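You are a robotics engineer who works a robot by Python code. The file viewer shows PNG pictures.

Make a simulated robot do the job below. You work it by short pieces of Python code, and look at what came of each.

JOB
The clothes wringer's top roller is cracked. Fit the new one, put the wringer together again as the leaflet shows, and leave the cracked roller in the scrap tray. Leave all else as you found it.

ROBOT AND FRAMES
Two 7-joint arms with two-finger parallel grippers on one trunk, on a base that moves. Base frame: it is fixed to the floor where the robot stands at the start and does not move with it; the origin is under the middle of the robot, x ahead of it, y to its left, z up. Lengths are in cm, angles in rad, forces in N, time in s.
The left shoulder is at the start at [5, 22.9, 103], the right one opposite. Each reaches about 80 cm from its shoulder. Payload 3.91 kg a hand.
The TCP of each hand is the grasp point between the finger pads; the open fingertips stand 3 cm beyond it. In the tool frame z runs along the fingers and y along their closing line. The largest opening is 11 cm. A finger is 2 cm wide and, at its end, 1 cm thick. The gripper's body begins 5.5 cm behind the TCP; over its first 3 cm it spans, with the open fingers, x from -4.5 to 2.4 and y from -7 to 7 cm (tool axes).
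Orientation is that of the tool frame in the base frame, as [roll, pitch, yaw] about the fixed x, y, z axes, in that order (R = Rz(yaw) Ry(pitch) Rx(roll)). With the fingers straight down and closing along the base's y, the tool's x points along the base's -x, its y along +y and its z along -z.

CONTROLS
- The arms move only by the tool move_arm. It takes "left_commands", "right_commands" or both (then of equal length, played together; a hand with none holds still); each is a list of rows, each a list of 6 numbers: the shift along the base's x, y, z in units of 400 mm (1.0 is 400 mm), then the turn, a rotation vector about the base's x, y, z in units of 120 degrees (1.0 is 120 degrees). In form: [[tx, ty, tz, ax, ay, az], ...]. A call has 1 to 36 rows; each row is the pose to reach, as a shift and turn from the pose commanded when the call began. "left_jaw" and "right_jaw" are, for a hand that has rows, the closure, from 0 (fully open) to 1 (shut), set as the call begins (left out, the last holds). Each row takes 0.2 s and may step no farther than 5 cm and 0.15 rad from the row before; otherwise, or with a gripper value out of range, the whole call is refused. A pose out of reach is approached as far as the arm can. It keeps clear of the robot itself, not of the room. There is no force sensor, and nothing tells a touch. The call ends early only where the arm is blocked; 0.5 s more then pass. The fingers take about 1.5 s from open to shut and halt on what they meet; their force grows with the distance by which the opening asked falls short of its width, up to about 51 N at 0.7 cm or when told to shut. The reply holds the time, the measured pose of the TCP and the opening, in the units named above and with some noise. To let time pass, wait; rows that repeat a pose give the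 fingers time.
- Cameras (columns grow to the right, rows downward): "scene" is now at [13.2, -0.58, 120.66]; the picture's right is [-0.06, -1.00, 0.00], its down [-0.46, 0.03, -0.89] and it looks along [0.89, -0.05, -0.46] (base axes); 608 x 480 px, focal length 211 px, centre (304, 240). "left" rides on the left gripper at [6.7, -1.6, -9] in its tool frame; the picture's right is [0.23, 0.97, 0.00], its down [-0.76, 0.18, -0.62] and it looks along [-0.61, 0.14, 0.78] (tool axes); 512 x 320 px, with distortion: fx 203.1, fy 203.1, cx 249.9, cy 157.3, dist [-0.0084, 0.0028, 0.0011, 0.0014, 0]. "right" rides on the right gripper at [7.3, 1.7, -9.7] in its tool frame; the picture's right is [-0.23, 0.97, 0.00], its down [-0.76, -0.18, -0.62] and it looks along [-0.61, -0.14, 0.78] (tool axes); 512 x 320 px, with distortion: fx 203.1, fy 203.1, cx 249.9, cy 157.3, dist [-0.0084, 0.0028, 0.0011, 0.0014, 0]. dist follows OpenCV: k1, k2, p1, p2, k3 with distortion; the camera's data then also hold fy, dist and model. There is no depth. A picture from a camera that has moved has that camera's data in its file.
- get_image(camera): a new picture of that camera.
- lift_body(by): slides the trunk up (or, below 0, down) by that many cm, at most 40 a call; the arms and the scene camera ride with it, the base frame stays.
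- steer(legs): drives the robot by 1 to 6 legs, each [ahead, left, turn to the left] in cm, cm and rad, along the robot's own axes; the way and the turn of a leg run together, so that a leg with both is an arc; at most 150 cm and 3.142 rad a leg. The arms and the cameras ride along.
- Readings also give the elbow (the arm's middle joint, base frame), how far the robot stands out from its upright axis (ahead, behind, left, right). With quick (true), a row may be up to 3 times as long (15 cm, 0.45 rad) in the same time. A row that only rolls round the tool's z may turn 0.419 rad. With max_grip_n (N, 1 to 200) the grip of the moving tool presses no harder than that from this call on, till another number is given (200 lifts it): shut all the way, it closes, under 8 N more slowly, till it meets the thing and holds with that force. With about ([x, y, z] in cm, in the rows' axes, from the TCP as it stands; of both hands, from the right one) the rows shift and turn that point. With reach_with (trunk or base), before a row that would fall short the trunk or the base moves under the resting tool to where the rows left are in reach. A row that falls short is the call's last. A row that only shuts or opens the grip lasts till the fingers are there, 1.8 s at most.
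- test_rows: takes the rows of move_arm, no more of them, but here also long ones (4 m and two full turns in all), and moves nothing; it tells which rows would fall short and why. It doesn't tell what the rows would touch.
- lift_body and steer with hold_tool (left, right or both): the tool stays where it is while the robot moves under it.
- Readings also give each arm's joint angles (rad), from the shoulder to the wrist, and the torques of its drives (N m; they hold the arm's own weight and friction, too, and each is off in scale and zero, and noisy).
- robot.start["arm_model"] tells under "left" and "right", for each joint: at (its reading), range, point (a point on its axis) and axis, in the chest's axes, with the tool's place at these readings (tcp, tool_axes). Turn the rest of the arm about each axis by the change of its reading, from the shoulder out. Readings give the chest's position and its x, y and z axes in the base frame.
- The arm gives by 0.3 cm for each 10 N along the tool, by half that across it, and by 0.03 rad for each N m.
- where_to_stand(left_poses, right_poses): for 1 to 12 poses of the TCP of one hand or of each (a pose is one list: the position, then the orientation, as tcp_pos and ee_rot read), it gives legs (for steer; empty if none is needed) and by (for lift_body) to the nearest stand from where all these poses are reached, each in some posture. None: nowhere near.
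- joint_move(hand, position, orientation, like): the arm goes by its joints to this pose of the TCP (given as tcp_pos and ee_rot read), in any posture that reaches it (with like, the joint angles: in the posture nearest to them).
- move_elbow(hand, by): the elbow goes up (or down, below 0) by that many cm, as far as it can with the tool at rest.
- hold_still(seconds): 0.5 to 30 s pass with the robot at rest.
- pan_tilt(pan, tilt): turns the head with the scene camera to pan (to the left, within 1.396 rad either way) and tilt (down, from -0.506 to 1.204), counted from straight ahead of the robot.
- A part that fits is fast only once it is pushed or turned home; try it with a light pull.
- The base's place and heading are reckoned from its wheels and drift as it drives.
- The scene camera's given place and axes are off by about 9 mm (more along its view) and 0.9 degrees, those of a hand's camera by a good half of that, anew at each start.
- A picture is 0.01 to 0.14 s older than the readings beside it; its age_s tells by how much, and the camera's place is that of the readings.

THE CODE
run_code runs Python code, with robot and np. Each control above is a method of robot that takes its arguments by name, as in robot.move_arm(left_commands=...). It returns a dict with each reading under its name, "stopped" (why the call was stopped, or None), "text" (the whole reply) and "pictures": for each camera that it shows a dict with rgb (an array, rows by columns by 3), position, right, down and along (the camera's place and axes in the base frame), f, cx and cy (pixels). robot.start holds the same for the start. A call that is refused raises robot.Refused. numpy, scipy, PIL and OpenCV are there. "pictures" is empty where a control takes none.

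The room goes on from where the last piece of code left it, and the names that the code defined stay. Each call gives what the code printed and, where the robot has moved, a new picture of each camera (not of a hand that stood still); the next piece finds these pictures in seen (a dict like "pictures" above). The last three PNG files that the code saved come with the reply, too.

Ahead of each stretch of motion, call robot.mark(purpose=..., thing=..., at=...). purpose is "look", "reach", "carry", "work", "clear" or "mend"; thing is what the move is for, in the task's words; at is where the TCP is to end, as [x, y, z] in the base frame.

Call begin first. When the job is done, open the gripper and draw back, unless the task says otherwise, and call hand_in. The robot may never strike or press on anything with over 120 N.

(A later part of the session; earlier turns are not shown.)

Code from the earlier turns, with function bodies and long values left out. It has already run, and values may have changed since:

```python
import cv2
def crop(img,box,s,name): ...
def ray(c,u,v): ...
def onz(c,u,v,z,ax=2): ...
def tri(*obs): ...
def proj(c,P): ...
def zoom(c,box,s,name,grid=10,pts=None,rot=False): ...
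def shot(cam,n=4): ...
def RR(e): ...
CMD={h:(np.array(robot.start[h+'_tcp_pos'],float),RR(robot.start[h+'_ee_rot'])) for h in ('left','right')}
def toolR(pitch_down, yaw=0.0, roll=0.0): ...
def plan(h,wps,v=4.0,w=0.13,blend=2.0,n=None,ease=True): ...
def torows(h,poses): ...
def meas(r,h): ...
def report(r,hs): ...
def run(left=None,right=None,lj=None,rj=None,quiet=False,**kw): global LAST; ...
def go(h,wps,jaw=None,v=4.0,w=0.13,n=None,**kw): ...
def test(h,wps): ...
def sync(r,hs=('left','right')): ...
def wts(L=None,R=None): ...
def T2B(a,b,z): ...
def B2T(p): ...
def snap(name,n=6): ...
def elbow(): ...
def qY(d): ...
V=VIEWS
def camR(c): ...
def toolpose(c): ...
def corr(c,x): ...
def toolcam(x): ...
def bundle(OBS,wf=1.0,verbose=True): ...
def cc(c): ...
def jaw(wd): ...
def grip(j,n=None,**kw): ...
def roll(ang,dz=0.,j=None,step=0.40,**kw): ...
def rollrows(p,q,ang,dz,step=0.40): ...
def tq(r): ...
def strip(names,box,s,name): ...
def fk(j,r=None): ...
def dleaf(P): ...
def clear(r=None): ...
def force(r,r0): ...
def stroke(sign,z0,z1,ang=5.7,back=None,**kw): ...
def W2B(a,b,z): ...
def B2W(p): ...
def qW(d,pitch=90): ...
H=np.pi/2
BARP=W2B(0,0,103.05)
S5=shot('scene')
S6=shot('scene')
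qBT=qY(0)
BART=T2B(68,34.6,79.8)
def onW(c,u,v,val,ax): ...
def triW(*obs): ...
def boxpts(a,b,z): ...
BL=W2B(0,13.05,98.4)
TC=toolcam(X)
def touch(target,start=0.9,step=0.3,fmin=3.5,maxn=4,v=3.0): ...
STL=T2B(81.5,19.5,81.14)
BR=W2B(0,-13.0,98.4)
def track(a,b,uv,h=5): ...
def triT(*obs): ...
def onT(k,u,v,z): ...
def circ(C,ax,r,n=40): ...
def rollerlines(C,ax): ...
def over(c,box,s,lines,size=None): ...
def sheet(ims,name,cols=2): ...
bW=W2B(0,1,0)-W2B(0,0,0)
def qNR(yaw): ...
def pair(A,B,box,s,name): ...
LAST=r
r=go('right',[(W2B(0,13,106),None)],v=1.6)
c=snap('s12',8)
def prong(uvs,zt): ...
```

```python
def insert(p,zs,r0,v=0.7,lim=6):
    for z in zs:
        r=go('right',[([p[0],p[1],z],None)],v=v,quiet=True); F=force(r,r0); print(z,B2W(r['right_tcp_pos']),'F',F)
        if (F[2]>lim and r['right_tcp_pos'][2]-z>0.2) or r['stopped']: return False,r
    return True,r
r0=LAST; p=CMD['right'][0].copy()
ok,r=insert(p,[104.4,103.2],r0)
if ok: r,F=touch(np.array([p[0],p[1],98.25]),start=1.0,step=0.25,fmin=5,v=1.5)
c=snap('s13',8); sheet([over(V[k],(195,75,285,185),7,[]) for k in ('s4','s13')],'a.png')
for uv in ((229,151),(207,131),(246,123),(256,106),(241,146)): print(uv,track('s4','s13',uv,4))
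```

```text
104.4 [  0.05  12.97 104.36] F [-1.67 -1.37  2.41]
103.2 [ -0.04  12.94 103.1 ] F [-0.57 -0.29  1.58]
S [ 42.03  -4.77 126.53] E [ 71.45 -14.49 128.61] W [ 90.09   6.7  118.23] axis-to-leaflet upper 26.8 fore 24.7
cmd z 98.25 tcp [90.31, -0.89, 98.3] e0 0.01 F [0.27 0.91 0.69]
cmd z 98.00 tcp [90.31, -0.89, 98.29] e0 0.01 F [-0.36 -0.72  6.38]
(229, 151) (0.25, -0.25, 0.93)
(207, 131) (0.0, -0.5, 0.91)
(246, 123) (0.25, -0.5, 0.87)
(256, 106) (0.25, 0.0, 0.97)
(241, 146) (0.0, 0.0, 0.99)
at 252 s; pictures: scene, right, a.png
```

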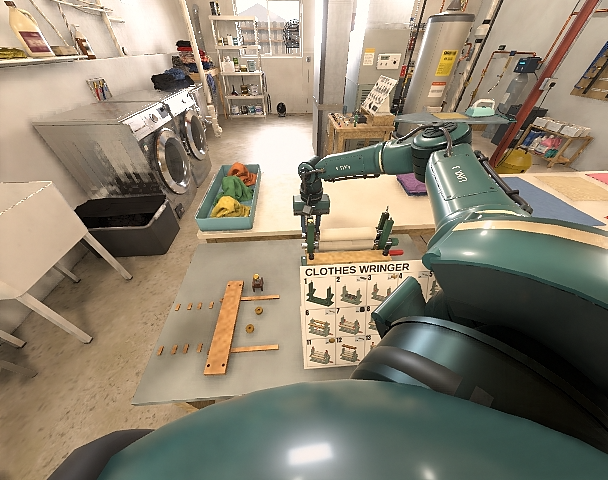

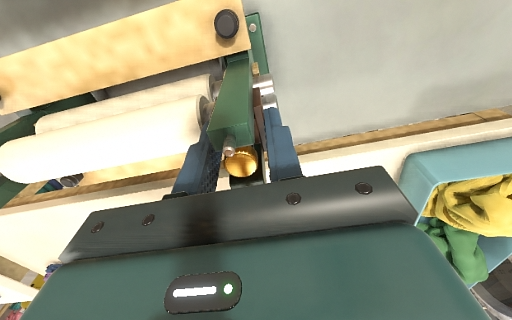

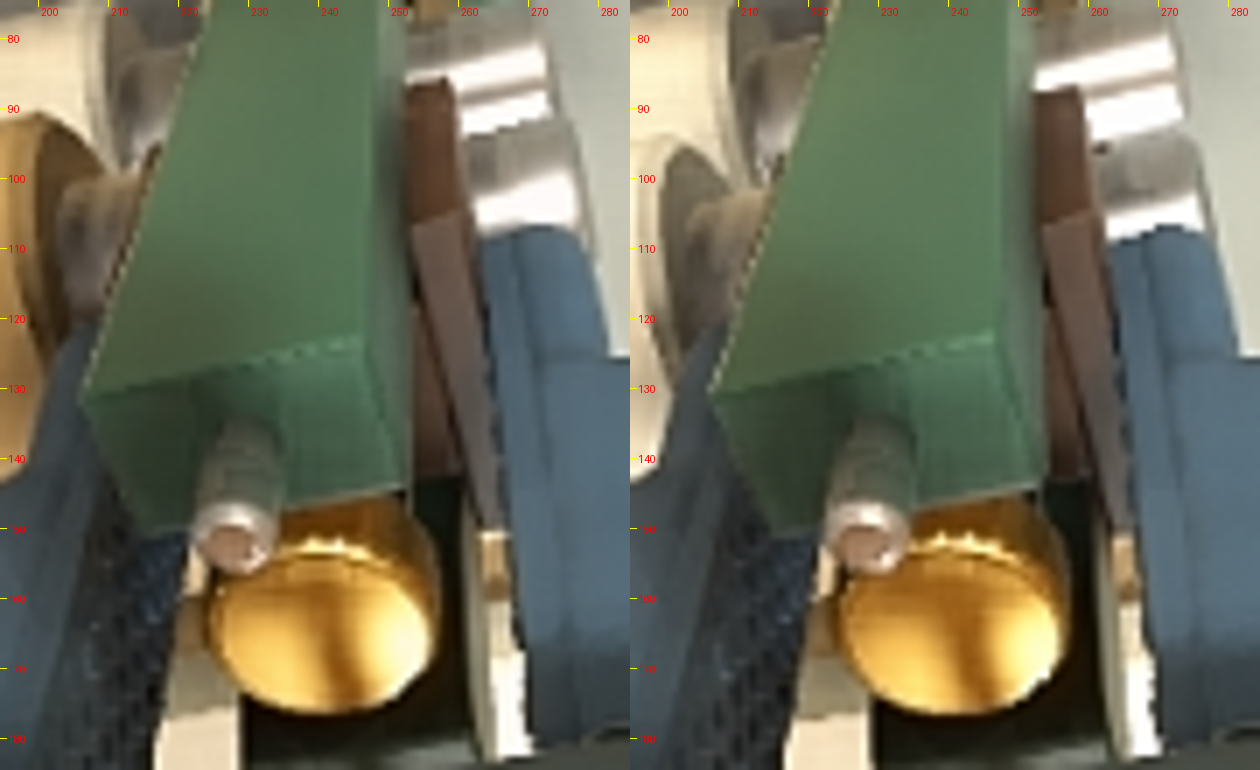

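```python
robot.mark(purpose='clear',thing='left bearing block',at=list(BL+[0,0,9]))
r=grip(jaw(4.0),quiet=True); p=CMD['right'][0].copy()
r=go('right',[([p[0],p[1],107],None)],v=2.5); c=snap('s14',8); sheet([over(V[k],(195,50,285,165),7,[]) for k in ('s2','s14')],'b.png')
STR=T2B(81.5,26.3,81.1)
robot.mark(purpose='reach',thing='right bearing block',at=list(STR))
r=go('right',[(W2B(-4,22,107),None),(T2B(81.5,26.3,99),None),(STR+[0,0,7.05],None)],jaw=jaw(4.5),v=3.5); clear(); print(B2T(r['right_tcp_pos']))
c=snap('r10',8); sheet([over(V[k],(200,50,285,135),8,[]) for k in ('s9','r10')],'a.png')
for uv in ((224,78),(254,71),(262,106),(243,99)): print(uv,track('s9','r10',uv,4))
```

```text
right tcp [ 90.22  -0.85 107.09] err [-0.12 -0.13  0.09] roterr [0.002, -0.001, 0.0] w 3.98 j [ 1.89  1.07 -2.06  1.4  -1.39  1.4  -2.24] tq [12.54 -3.92  7.35 -1.98  0.23  0.1  -0.09]
t 253.9 stopped None chest [24.79, 8.27, 126.56]
right tcp [83.4  19.31 88.25] err [-0.04  0.02  0.1 ] roterr [0.002, 0.001, 0.0] w 4.46 j [ 1.43  0.49 -2.04  1.1  -1.44  1.03 -1.9 ] tq [16.62  0.87  5.7  -1.04  0.08 -0.06 -0.04]
t 256.6 stopped None chest [24.89, 8.25, 127.28]
S [ 42.14  -4.63 127.28] E [ 72.03   2.22 122.32] W [ 81.54  26.43 107.24] axis-to-leaflet upper 20.9 fore 15.5
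[81.46 26.32 88.25]
(224, 78) (-1.0, 1.0, 0.99)
(254, 71) (-1.0, 1.0, 0.87)
(262, 106) (-1.0, 0.5, 0.86)
(243, 99) (-0.75, 0.25, 0.92)
at 257 s; pictures: scene, right, b.png, a.png
```

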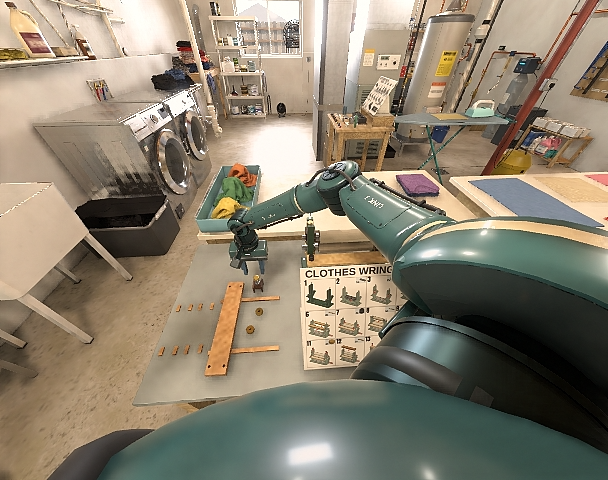

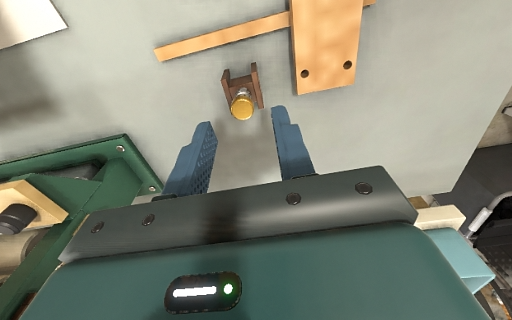

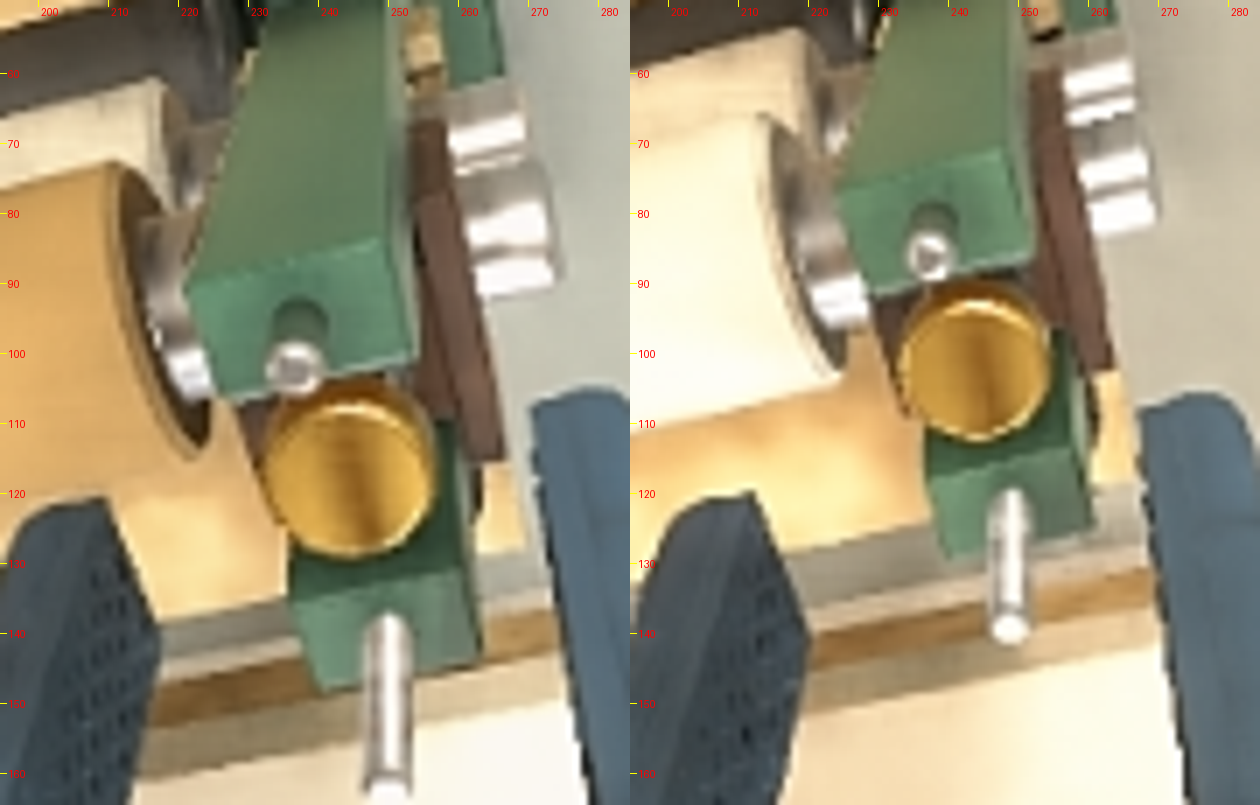

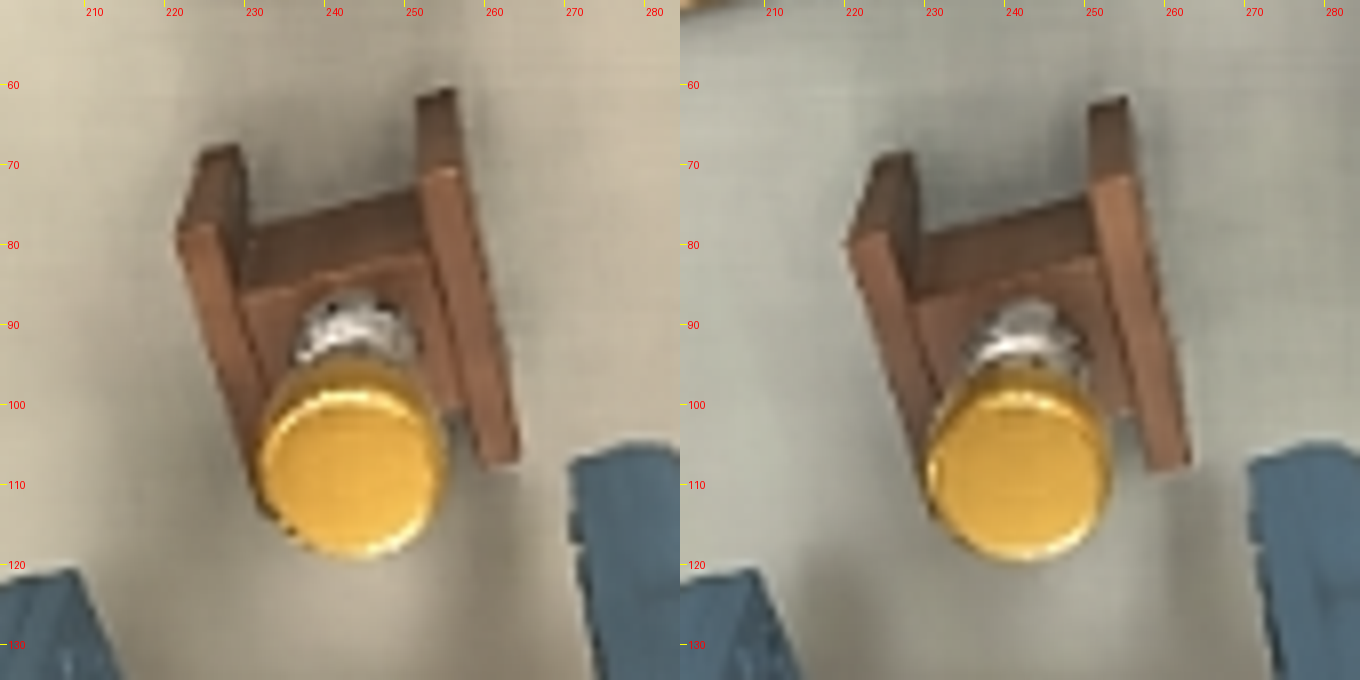

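```python
r=go('right',[(STR,None)],v=2.0); clear()
r1=grip(1.0,max_grip_n=40); c=snap('r11',8)
for uv in ((214,115),(256,106),(225,124),(252,119),(241,127),(241,145)): print(uv,track('s7','r11',uv,4))
robot.mark(purpose='carry',thing='right bearing block',at=list(BR))
r=go('right',[(T2B(81.5,26.3,101),None),(W2B(-7,22,111),None),(W2B(-2,-6,111.5),None),(W2B(0,-13,111),None)],v=3.0); clear(); print(B2W(r['right_tcp_pos']))
r=go('right',[(W2B(0,-13,106),None)],v=1.6); print(B2W(r['right_tcp_pos']))
c=snap('r12',8); print(B2W(toolpose(c)[0]))
sheet([over(V[k],(200,60,280,150),9,[]) for k in ('s12','r12')],'a.png')
for uv in ((236,89),(222,79),(247,74),(256,106),(214,115),(238,107)): print(uv,track('s12','r12',uv,4))
```

```text
right tcp [83.43 19.34 80.95] err [-0.01  0.05 -0.15] roterr [0.002, 0.001, 0.0] w 4.46 j [ 1.25  0.39 -2.02  0.88 -1.43  0.95 -2.  ] tq [16.69  1.27  4.64 -1.14  0.06 -0.01 -0.03]
t 258.0 stopped None chest [24.89, 8.25, 127.28]
S [ 42.14  -4.63 127.28] E [ 70.14   4.38 117.29] W [ 81.47  26.22 100.  ] axis-to-leaflet upper 15.7 fore 10.5
right tcp [83.36 19.38 80.95] err [-0.08  0.09 -0.15] roterr [0.002, 0.001, 0.0] w 3.37 j [ 1.25  0.39 -2.02  0.87 -1.43  0.95 -2.  ] tq [16.67  1.05  4.95 -1.34  0.17  0.01 -0.04]
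t 259.0 stopped None chest [24.89, 8.25, 127.28]
(214, 115) (0.0, 0.25, 0.98)
(256, 106) (-0.25, 0.75, 0.97)
(225, 124) (0.0, 1.0, 0.89)
(252, 119) (0.0, 0.75, 0.96)
(241, 127) (0.5, 1.5, 0.93)
(241, 145) (0.25, 0.75, 0.96)
right tcp [ 88.73 -26.52 110.85] err [-0.07  0.16 -0.15] roterr [0.002, 0.001, 0.0] w 3.36 j [ 2.03  1.59 -1.92  1.31 -1.61  1.67 -2.79] tq [ 7.12 -6.54  7.53 -0.18  0.04  0.12 -0.05]
t 264.5 stopped None chest [24.91, 8.17, 127.01]
S [ 42.17  -4.7  127.01] E [ 62.36 -28.3  126.92] W [ 90.82 -19.04 129.83] axis-to-leaflet upper 26.2 fore 25.9
[ -0.07 -12.85 110.85]
right tcp [ 88.82 -26.63 105.85] err [ 0.02  0.05 -0.15] roterr [0.002, 0.001, 0.0] w 3.36 j [ 1.93  1.59 -1.98  1.31 -1.56  1.51 -2.79] tq [ 6.27 -5.73  7.2  -0.51  0.22  0.01 -0.04]
t 265.9 stopped None chest [24.91, 8.17, 127.01]
[  0.02 -12.95 105.85]
[  0.08 -12.92 105.9 ]
(236, 89) (-0.25, 1.5, 0.86)
(222, 79) (-1.0, 1.0, 0.64)
(247, 74) (-0.75, 1.5, 0.94)
(256, 106) (-0.5, 0.75, 0.91)
(214, 115) (1.0, -3.25, 0.85)
(238, 107) (-0.5, 0.5, 0.97)
at 266 s; pictures: scene, right, a.png
```

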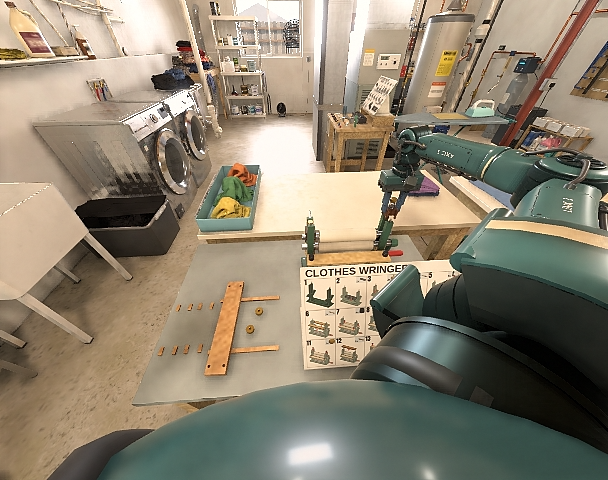

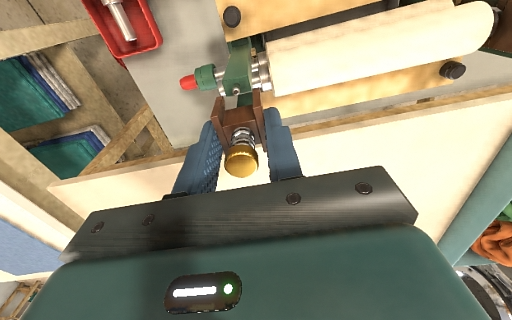

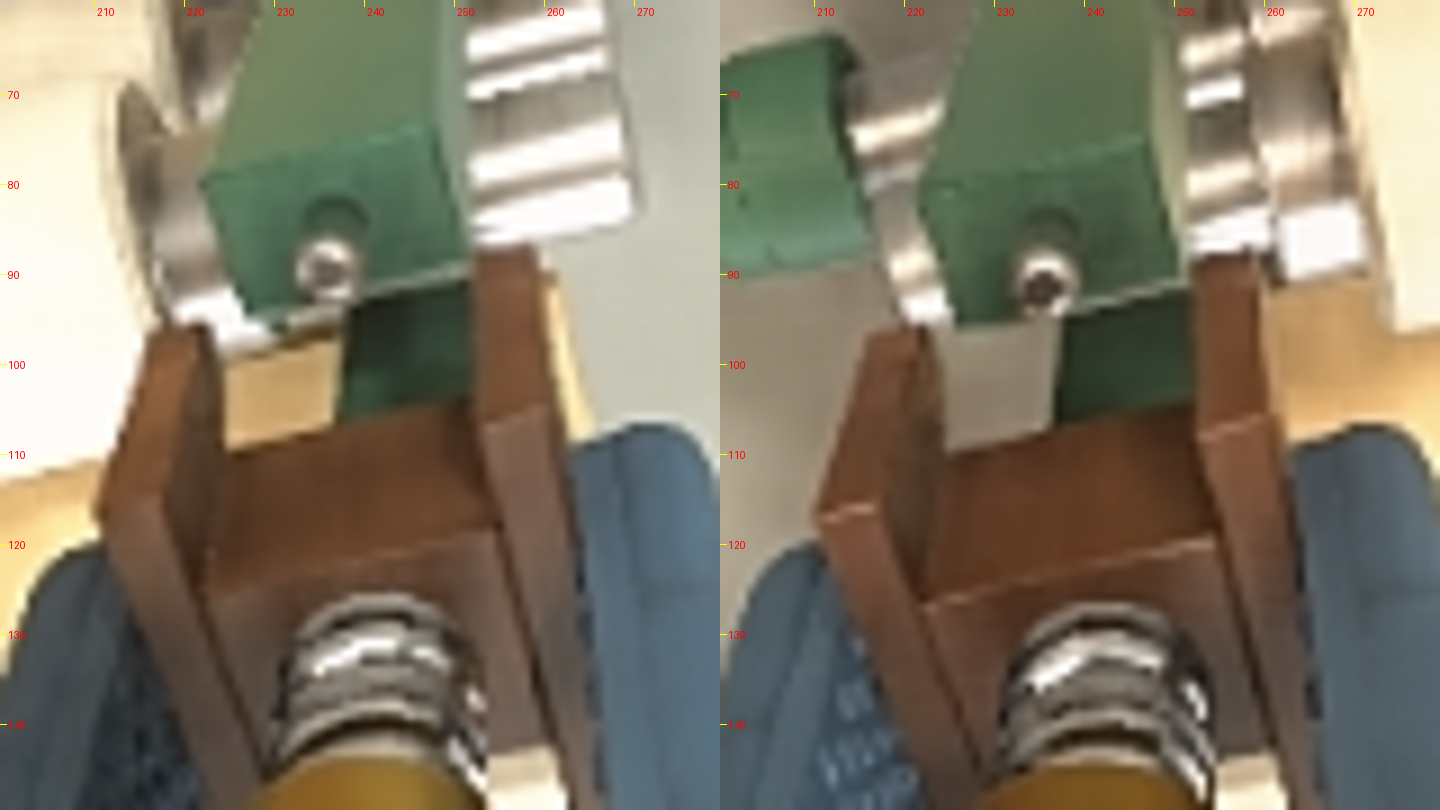

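```python
r0=LAST; p=CMD['right'][0]-0.08*bW
ok,r=insert(p,[104.4,103.2],r0)
if ok: r,F=touch(np.array([p[0],p[1],98.15]),start=1.0,step=0.25,fmin=5,v=1.5)
c=snap('r13',8); sheet([over(V[k],(165,55,295,185),6,[]) for k in ('r4','r13')],'a.png')
for uv in ((228,151),(207,132),(246,123),(256,106),(241,146)): print(uv,track('r4','r13',uv,4))
sheet([over(V[k],(165,40,295,130),6,[]) for k in ('r5','r12')],'b.png')
```

```text
104.4 [ -0.2  -13.11 104.58] F [ 0.57  1.53 -1.62]
103.2 [  0.05 -13.24 103.24] F [ 0.47  1.61 -1.51]
S [ 42.17  -4.71 127.01] E [ 63.08 -27.68 126.49] W [ 90.7  -19.29 118.08] axis-to-leaflet upper 25.6 fore 22.1
cmd z 98.15 tcp [88.6, -26.87, 98.36] e0 0.10 F [-3.28 -2.27  7.2 ]
(228, 151) (2.5, 2.75, 0.97)
(207, 132) (2.0, 2.5, 0.92)
(246, 123) (2.75, 2.25, 0.77)
(256, 106) (1.0, 0.25, 0.72)
(241, 146) (7.0, 1.25, 0.86)
at 270 s; pictures: scene, right, a.png, b.png
```

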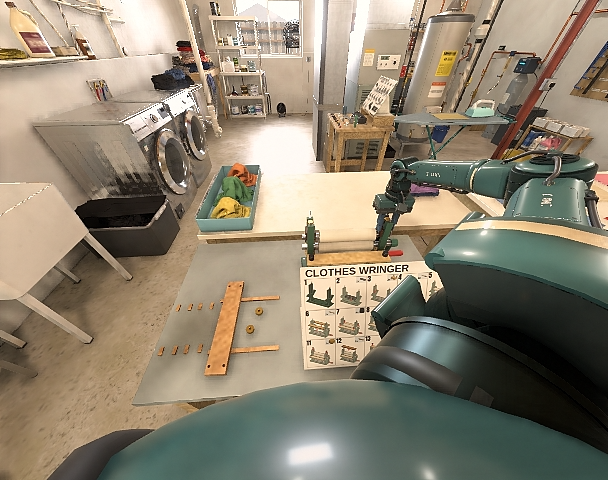

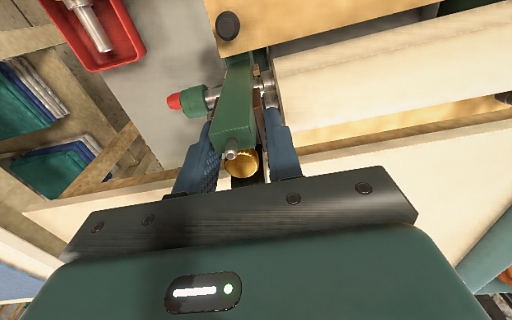

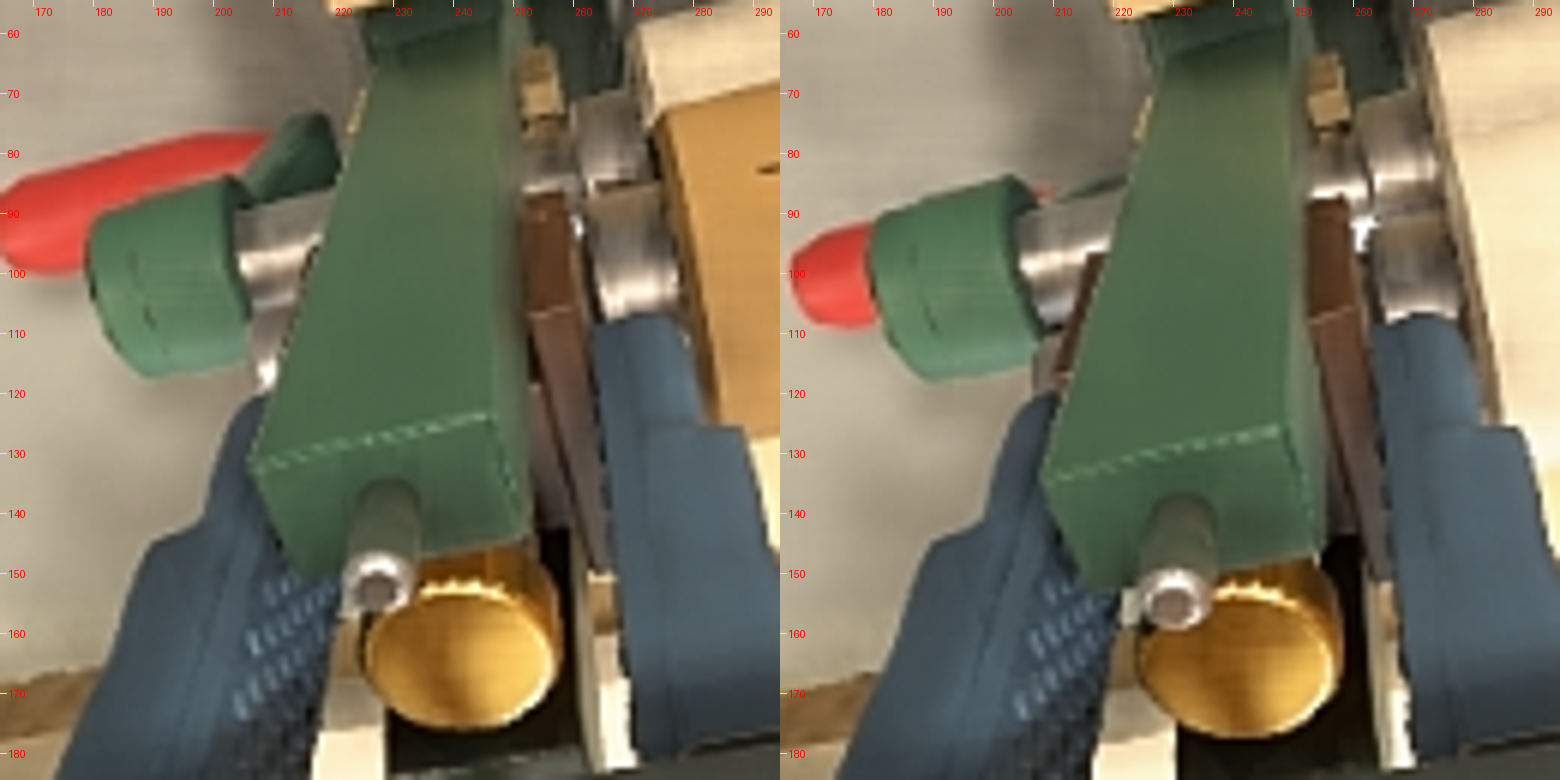

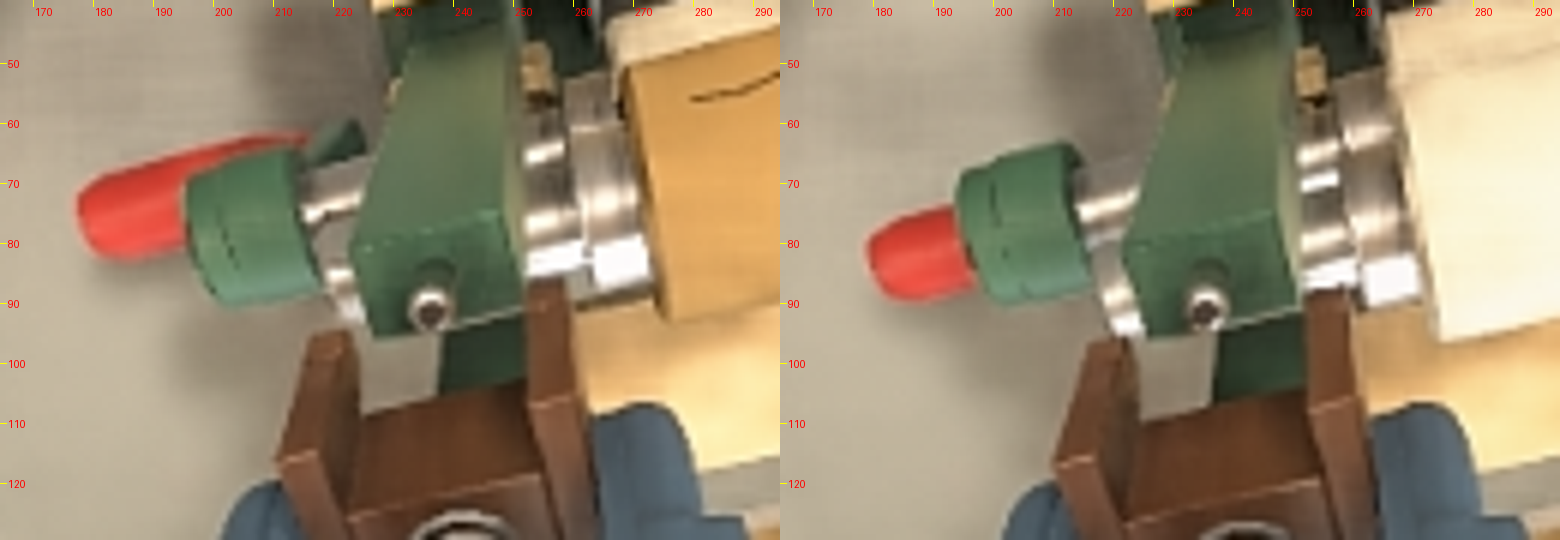

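```python
robot.mark(purpose='clear',thing='right bearing block',at=list(BR+[0,0,9]))
r=grip(jaw(4.0),quiet=True); p=CMD['right'][0].copy()
r=go('right',[([p[0],p[1],107.5],None)],v=2.5); c=snap('r14',8); sheet([over(V[k],(195,50,285,165),7,[]) for k in ('s14','r14')],'b.png')
robot.mark(purpose='reach',thing='top bar',at=list(BART))
r=go('right',[(W2B(-3,-5,109),None),(W2B(-8,20,108),None),(T2B(69,34,99),qBT),(BART+[0,0,7],None)],jaw=jaw(7.2),v=4); clear(); print(B2T(r['right_tcp_pos']))
c=snap('b10',8); print(B2T(toolpose(c)[0]),B2T(toolpose(V['b9'])[0])); sheet([over(V[k],(130,0,320,190),4,[]) for k in ('b9','b10')],'a.png')
```

```text
right tcp [ 88.61 -26.86 107.34] err [-0.18 -0.1  -0.16] roterr [0.002, -0.001, -0.001] w 3.98 j [ 1.87  1.6  -1.88  1.31 -1.58  1.56 -2.79] tq [ 6.63 -4.87  7.36 -0.62  0.13  0.09 -0.06]
t 272.1 stopped None chest [24.91, 8.17, 127.01]
right tcp [70.77 28.48 86.83] err [ 0.08 -0.22  0.03] roterr [-0.002, -0.001, -0.002] w 7.17 j [ 1.4   0.28 -2.02  1.28 -1.59  1.05 -1.43] tq [16.3   0.23  6.35 -0.41  0.1   0.   -0.04]
t 276.7 stopped None chest [24.86, 8.2, 126.54]
S [ 42.12  -4.68 126.54] E [ 69.7    8.29 120.57] W [ 68.12  34.32 105.6 ] axis-to-leaflet upper 19.0 fore 15.0
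[68.1  34.39 86.83]
[68.07 34.33 86.77] [67.87 34.49 86.75]
at 277 s; pictures: scene, right, b.png, a.png
```

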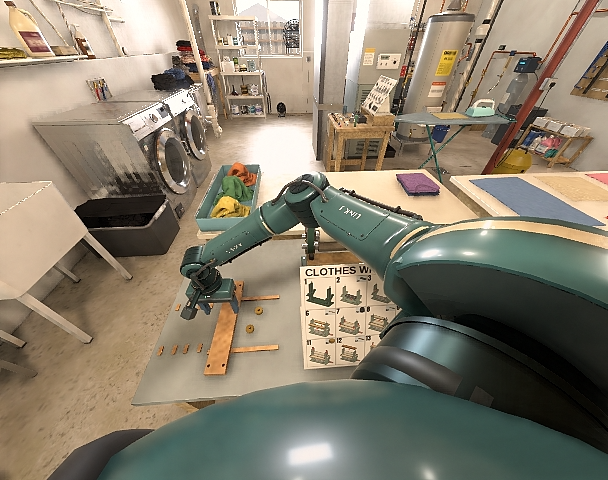

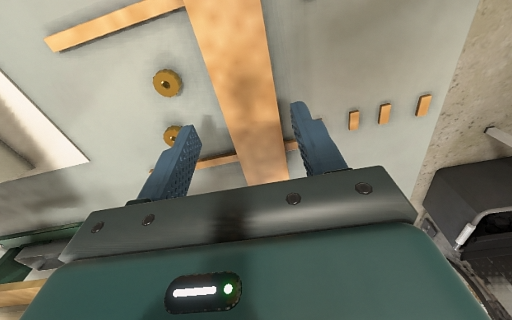

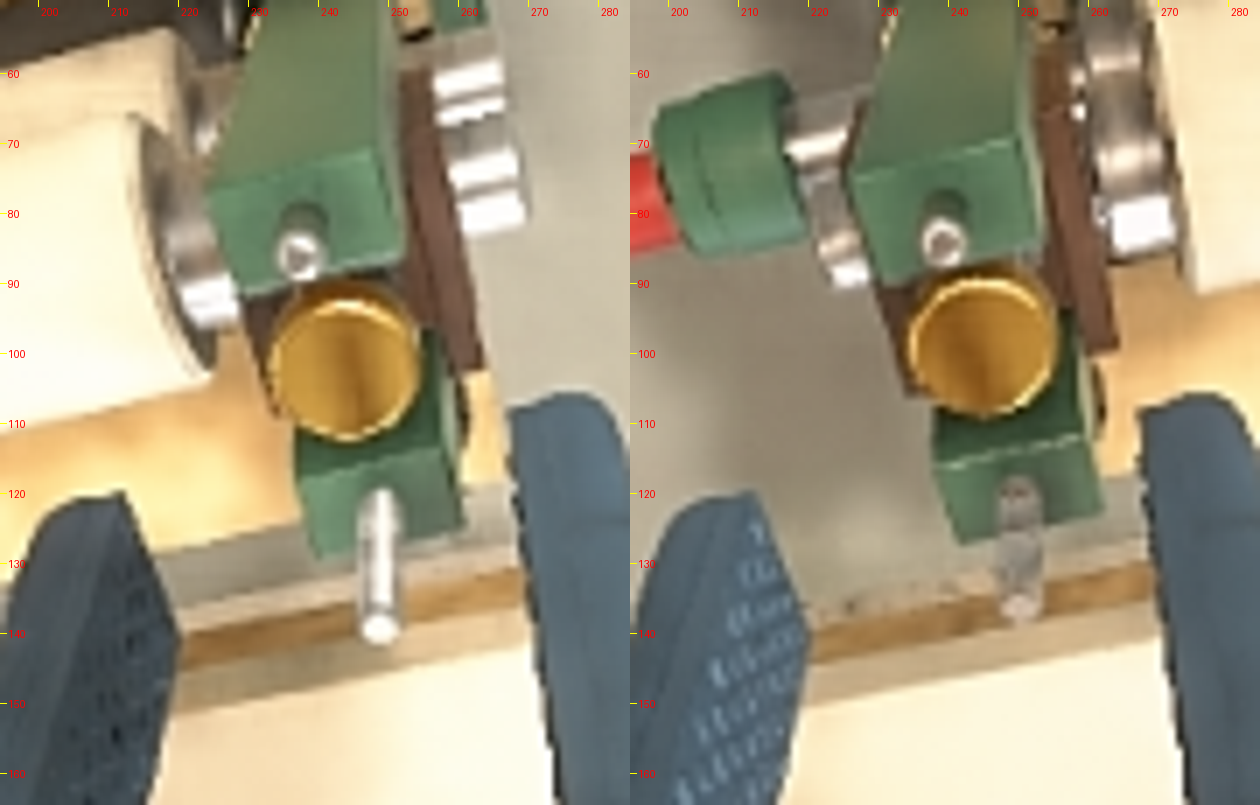

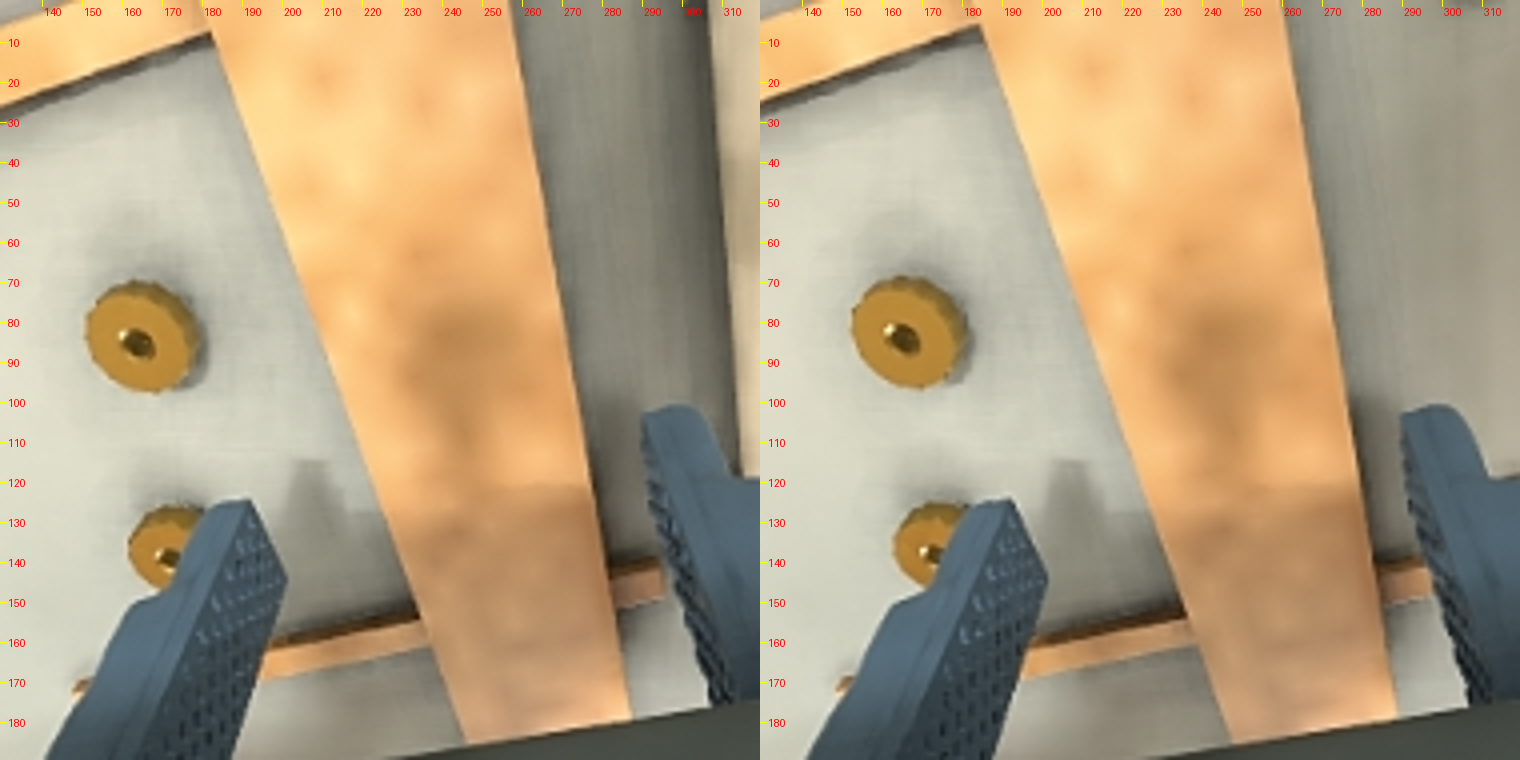

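```python
r=go('right',[(BART+T2B(0,0.05,0),None)],v=2.5); clear()
r1=grip(1.0,max_grip_n=200); c=snap('b11',10); print(B2T(r1['right_tcp_pos']),B2T(V['b7']['tcp'][0]))
def rect(k,zt,xs,ys,res=0.02):
    gx,gy=np.meshgrid(np.arange(*xs,res),np.arange(*ys,res),indexing='ij')
    uv=proj(TC,np.stack([gx.ravel(),gy.ravel(),np.full(gx.size,zt)],1)).astype(np.float32)
    return cv2.remap(V[k]['rgb'].astype(np.float32),uv[:,0].reshape(gx.shape),uv[:,1].reshape(gx.shape),cv2.INTER_CUBIC)
def grain(k):
    I=rect(k,1.5,(1.6,7.2),(-2.4,2.4)); g=np.log(I[...,1]+I[...,2]+1)
    return cv2.GaussianBlur(g,(0,0),4)-cv2.GaussianBlur(g,(0,0),25)
def barshift(a,b):
    A,B=grain(a),grain(b); m=35
    res=cv2.matchTemplate(B,A[m:-m,m:-m],cv2.TM_CCOEFF_NORMED); _,mx,_,l=cv2.minMaxLoc(res); return 'tool dx %.2f dy %.2f corr %.2f'%((l[1]-m)*.02,(l[0]-m)*.02,mx)
for k in ('b2','b3','b5','b6','b7','b8','b11'): print(k,barshift('b4',k))
```

```text
right tcp [70.8  28.51 79.89] err [ 0.1  -0.24  0.09] roterr [-0.002, -0.001, -0.002] w 7.17 j [ 1.25  0.19 -2.04  1.06 -1.62  0.97 -1.52] tq [16.15 -0.38  5.69 -0.42  0.07  0.02 -0.03]
t 277.9 stopped None chest [24.86, 8.2, 126.54]
S [ 42.12  -4.68 126.54] E [ 67.36   9.93 115.87] W [68.09 34.6  98.69] axis-to-leaflet upper 14.4 fore 11.1
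right tcp [70.79 28.51 79.89] err [ 0.09 -0.24  0.09] roterr [-0.002, -0.001, -0.002] w 5.52 j [ 1.25  0.19 -2.04  1.06 -1.62  0.96 -1.51] tq [15.93 -0.24  5.75 -0.57  0.29  0.07 -0.17]
t 278.9 stopped None chest [24.86, 8.2, 126.53]
[68.11 34.42 79.89] [68.02 34.51 79.74]
b2 tool dx 0.00 dy -0.02 corr 0.99
b3 tool dx 0.00 dy 0.00 corr 1.00
b5 tool dx 0.02 dy 0.02 corr 0.70
b6 tool dx 0.06 dy 0.04 corr 0.64
b7 tool dx 0.06 dy 0.04 corr 0.63
b8 tool dx 0.08 dy 0.04 corr 0.64
b11 tool dx 0.12 dy 0.04 corr 0.65
at 279 s; pictures: scene, right
```

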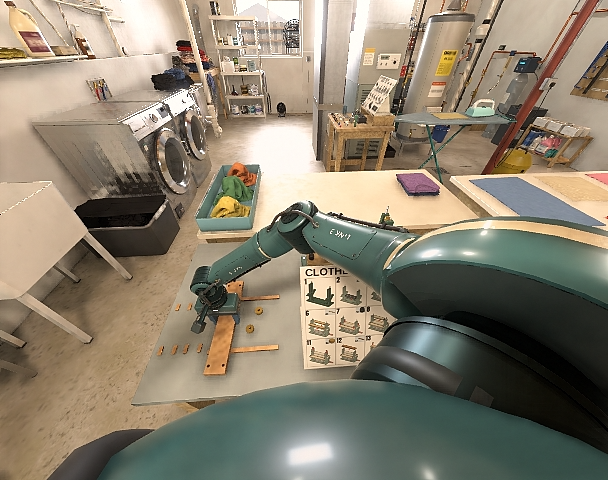

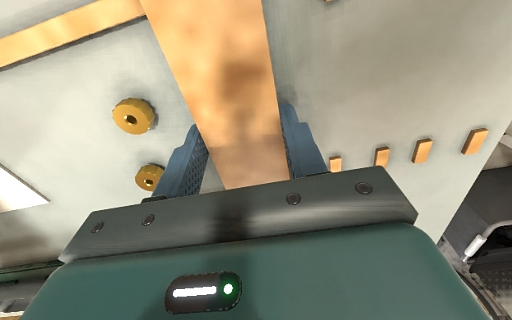

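```python
robot.mark(purpose='carry',thing='top bar',at=list(BARP))
r=go('right',[(T2B(68,34.6,101),qY(-0.1)),(T2B(85,14,110.5),qY(-1.1)),(BARP+[0,0,7.3],qW(-H)),(BARP+[0,0,4.0],None)],v=3.5); clear(); print(B2W(r['right_tcp_pos']))
c=snap('b12',10); print(barshift('b4','b12'))
for k in ('b2','b3','b4','b12'):
    p,q=toolpose(V[k]); print(k,B2W(p),B2W(V[k]['tcp'][0]),np.round((q*qW(-H).inv()).as_rotvec(),4).tolist(),np.round((V[k]['tcp'][1]*qW(-H).inv()).as_rotvec(),4).tolist())
S12=shot('scene',10); print(S6['position'],S12['position']); pair(S6,S12,(295,190,415,235),12,'a.png')
sheet([over(V[k],(100,0,380,190),2.8,[]) for k in ('b4','b12')],'b.png')
```

```text
right tcp [ 89.54 -13.7  107.12] err [-0.03  0.    0.07] roterr [0.002, 0.004, 0.002] w 5.52 j [ 1.92  1.39 -2.02  1.45 -1.49  1.48 -0.89] tq [10.3  -4.27  8.28 -0.84  0.12  0.01 -0.04]
t 283.9 stopped None chest [24.84, 8.1, 127.04]
S [ 42.11  -4.78 127.04] E [ 66.38 -24.09 128.75] W [ 90.41  -6.24 125.96] axis-to-leaflet upper 27.3 fore 26.7
[ -0.03  -0.   107.12]
tool dx 0.06 dy 0.02 corr 1.00
b2 [ -0.13  -0.07 103.17] [ -0.13  -0.18 103.02] [0.0043, 0.004, -0.0018] [0.0023, 0.0045, -0.0002]
b3 [ -0.13  -0.06 103.2 ] [ -0.13  -0.18 103.06] [0.0048, 0.0029, -0.002] [0.0023, 0.0045, -0.0002]
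b4 [  0.04   0.06 107.57] [  0.03  -0.1  107.63] [0.0035, 0.0035, -0.0034] [0.0023, 0.0045, -0.0002]
b12 [ -0.06  -0.07 107.02] [ -0.03  -0.   107.12] [0.0033, 0.0047, 0.0012] [0.0023, 0.0045, 0.0018]
[ 36.42   8.49 141.35] [ 36.43   8.51 142.1 ]
at 284 s; pictures: scene, right, a.png, b.png
```

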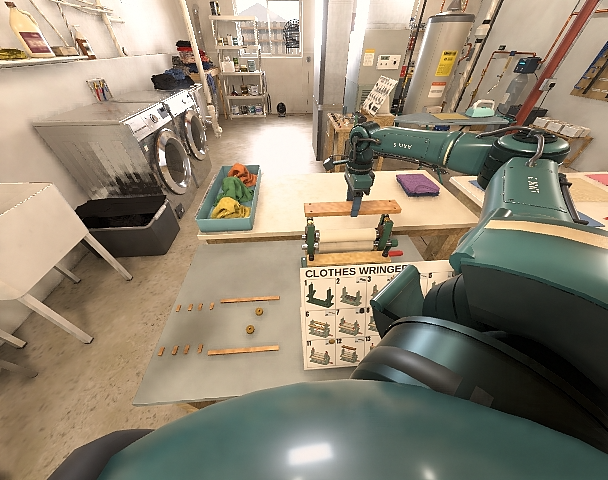

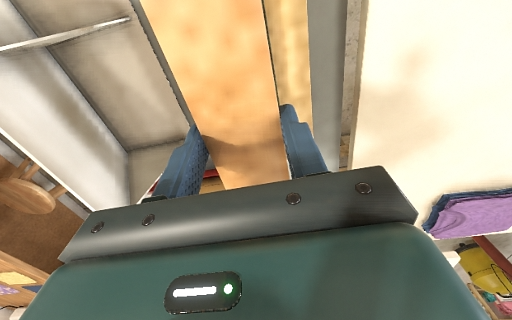

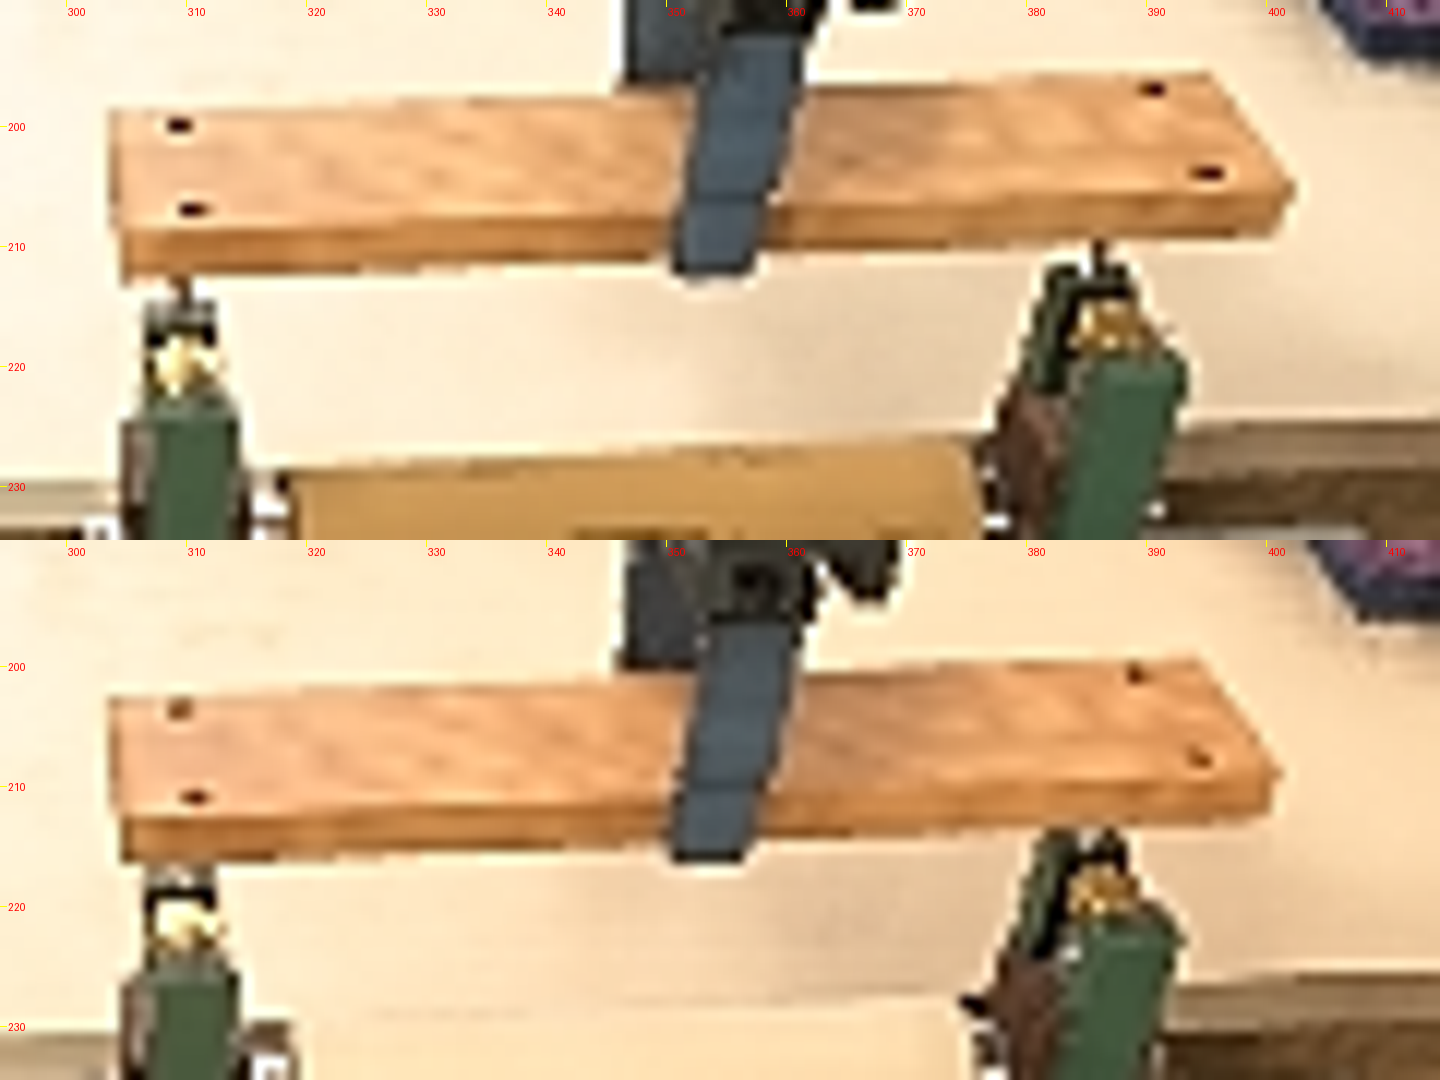

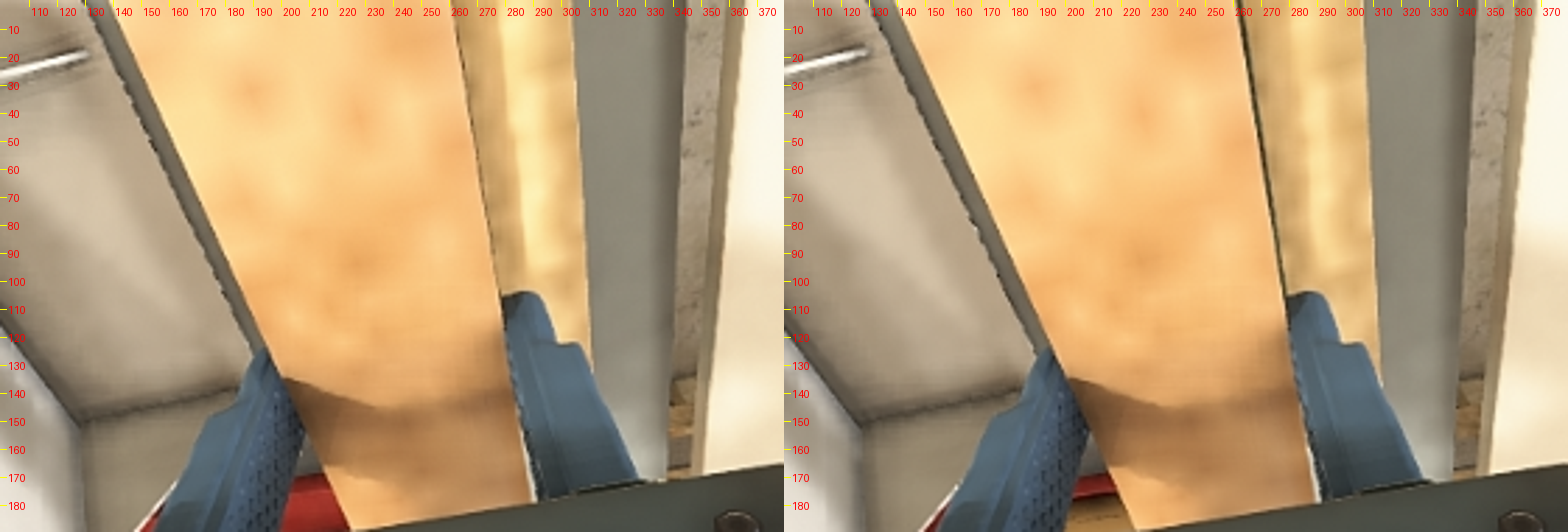

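```python
r0=LAST; p=W2B(-0.02,-0.1,0)
ok,r=insert(p,[106.2,105.4],r0,v=0.5,lim=5)
S13=shot('scene',6); over(S13,(295,195,415,240),12,[]).save('a.png'); c=snap('b13',6); print(barshift('b4','b13'))
```

```text
106.2 [ -0.04  -0.21 106.26] F [-0.27  0.19  1.31]
105.4 [  0.01  -0.09 105.46] F [-1.63 -0.22  2.17]
tool dx 0.06 dy 0.02 corr 1.00
at 286 s; pictures: scene, right, a.png
```

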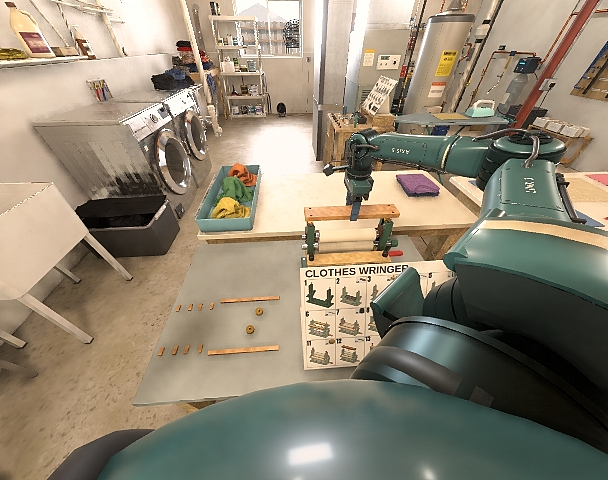

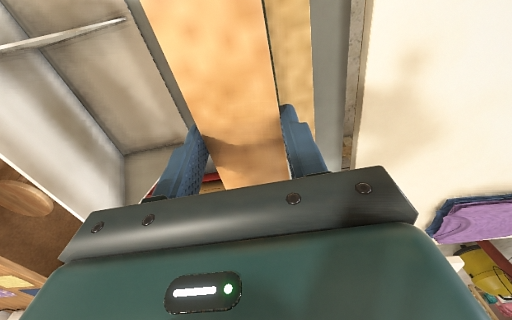

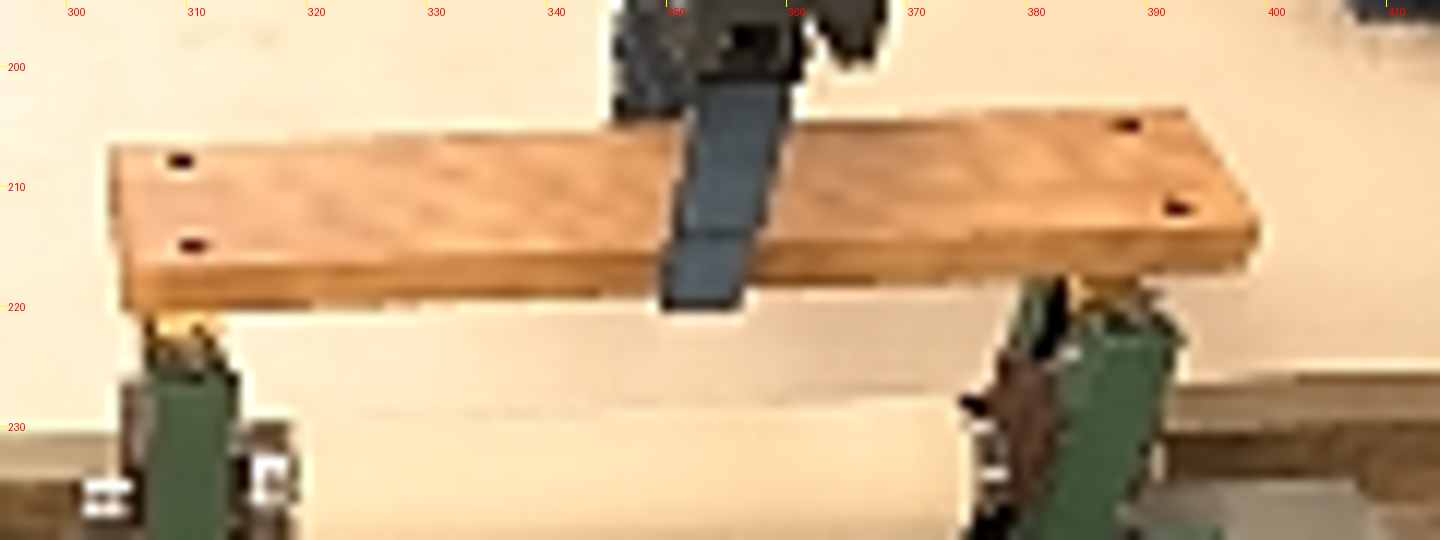

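```python
ok,r=insert(p,[104.5,103.6],r0,v=0.5,lim=5)
if ok: ok,r=insert(p,[103.0,102.7],r0,v=0.5,lim=5)
S14=shot('scene',8); pair(S5,S14,(295,195,415,240),12,'a.png'); c=snap('b14',6); print(barshift('b4','b14'))
```

```text
104.5 [  0.05  -0.19 104.58] F [-1.69 -0.34  2.37]
103.6 [ -0.1   -0.11 103.59] F [-1.08  0.77  1.99]
103.0 [ -0.08  -0.24 103.2 ] F [-0.35  0.42  4.77]
102.7 [ -0.08  -0.23 103.2 ] F [-0.98 -0.51 10.77]
tool dx 0.06 dy 0.02 corr 1.00
at 289 s; pictures: scene, right, a.png
```

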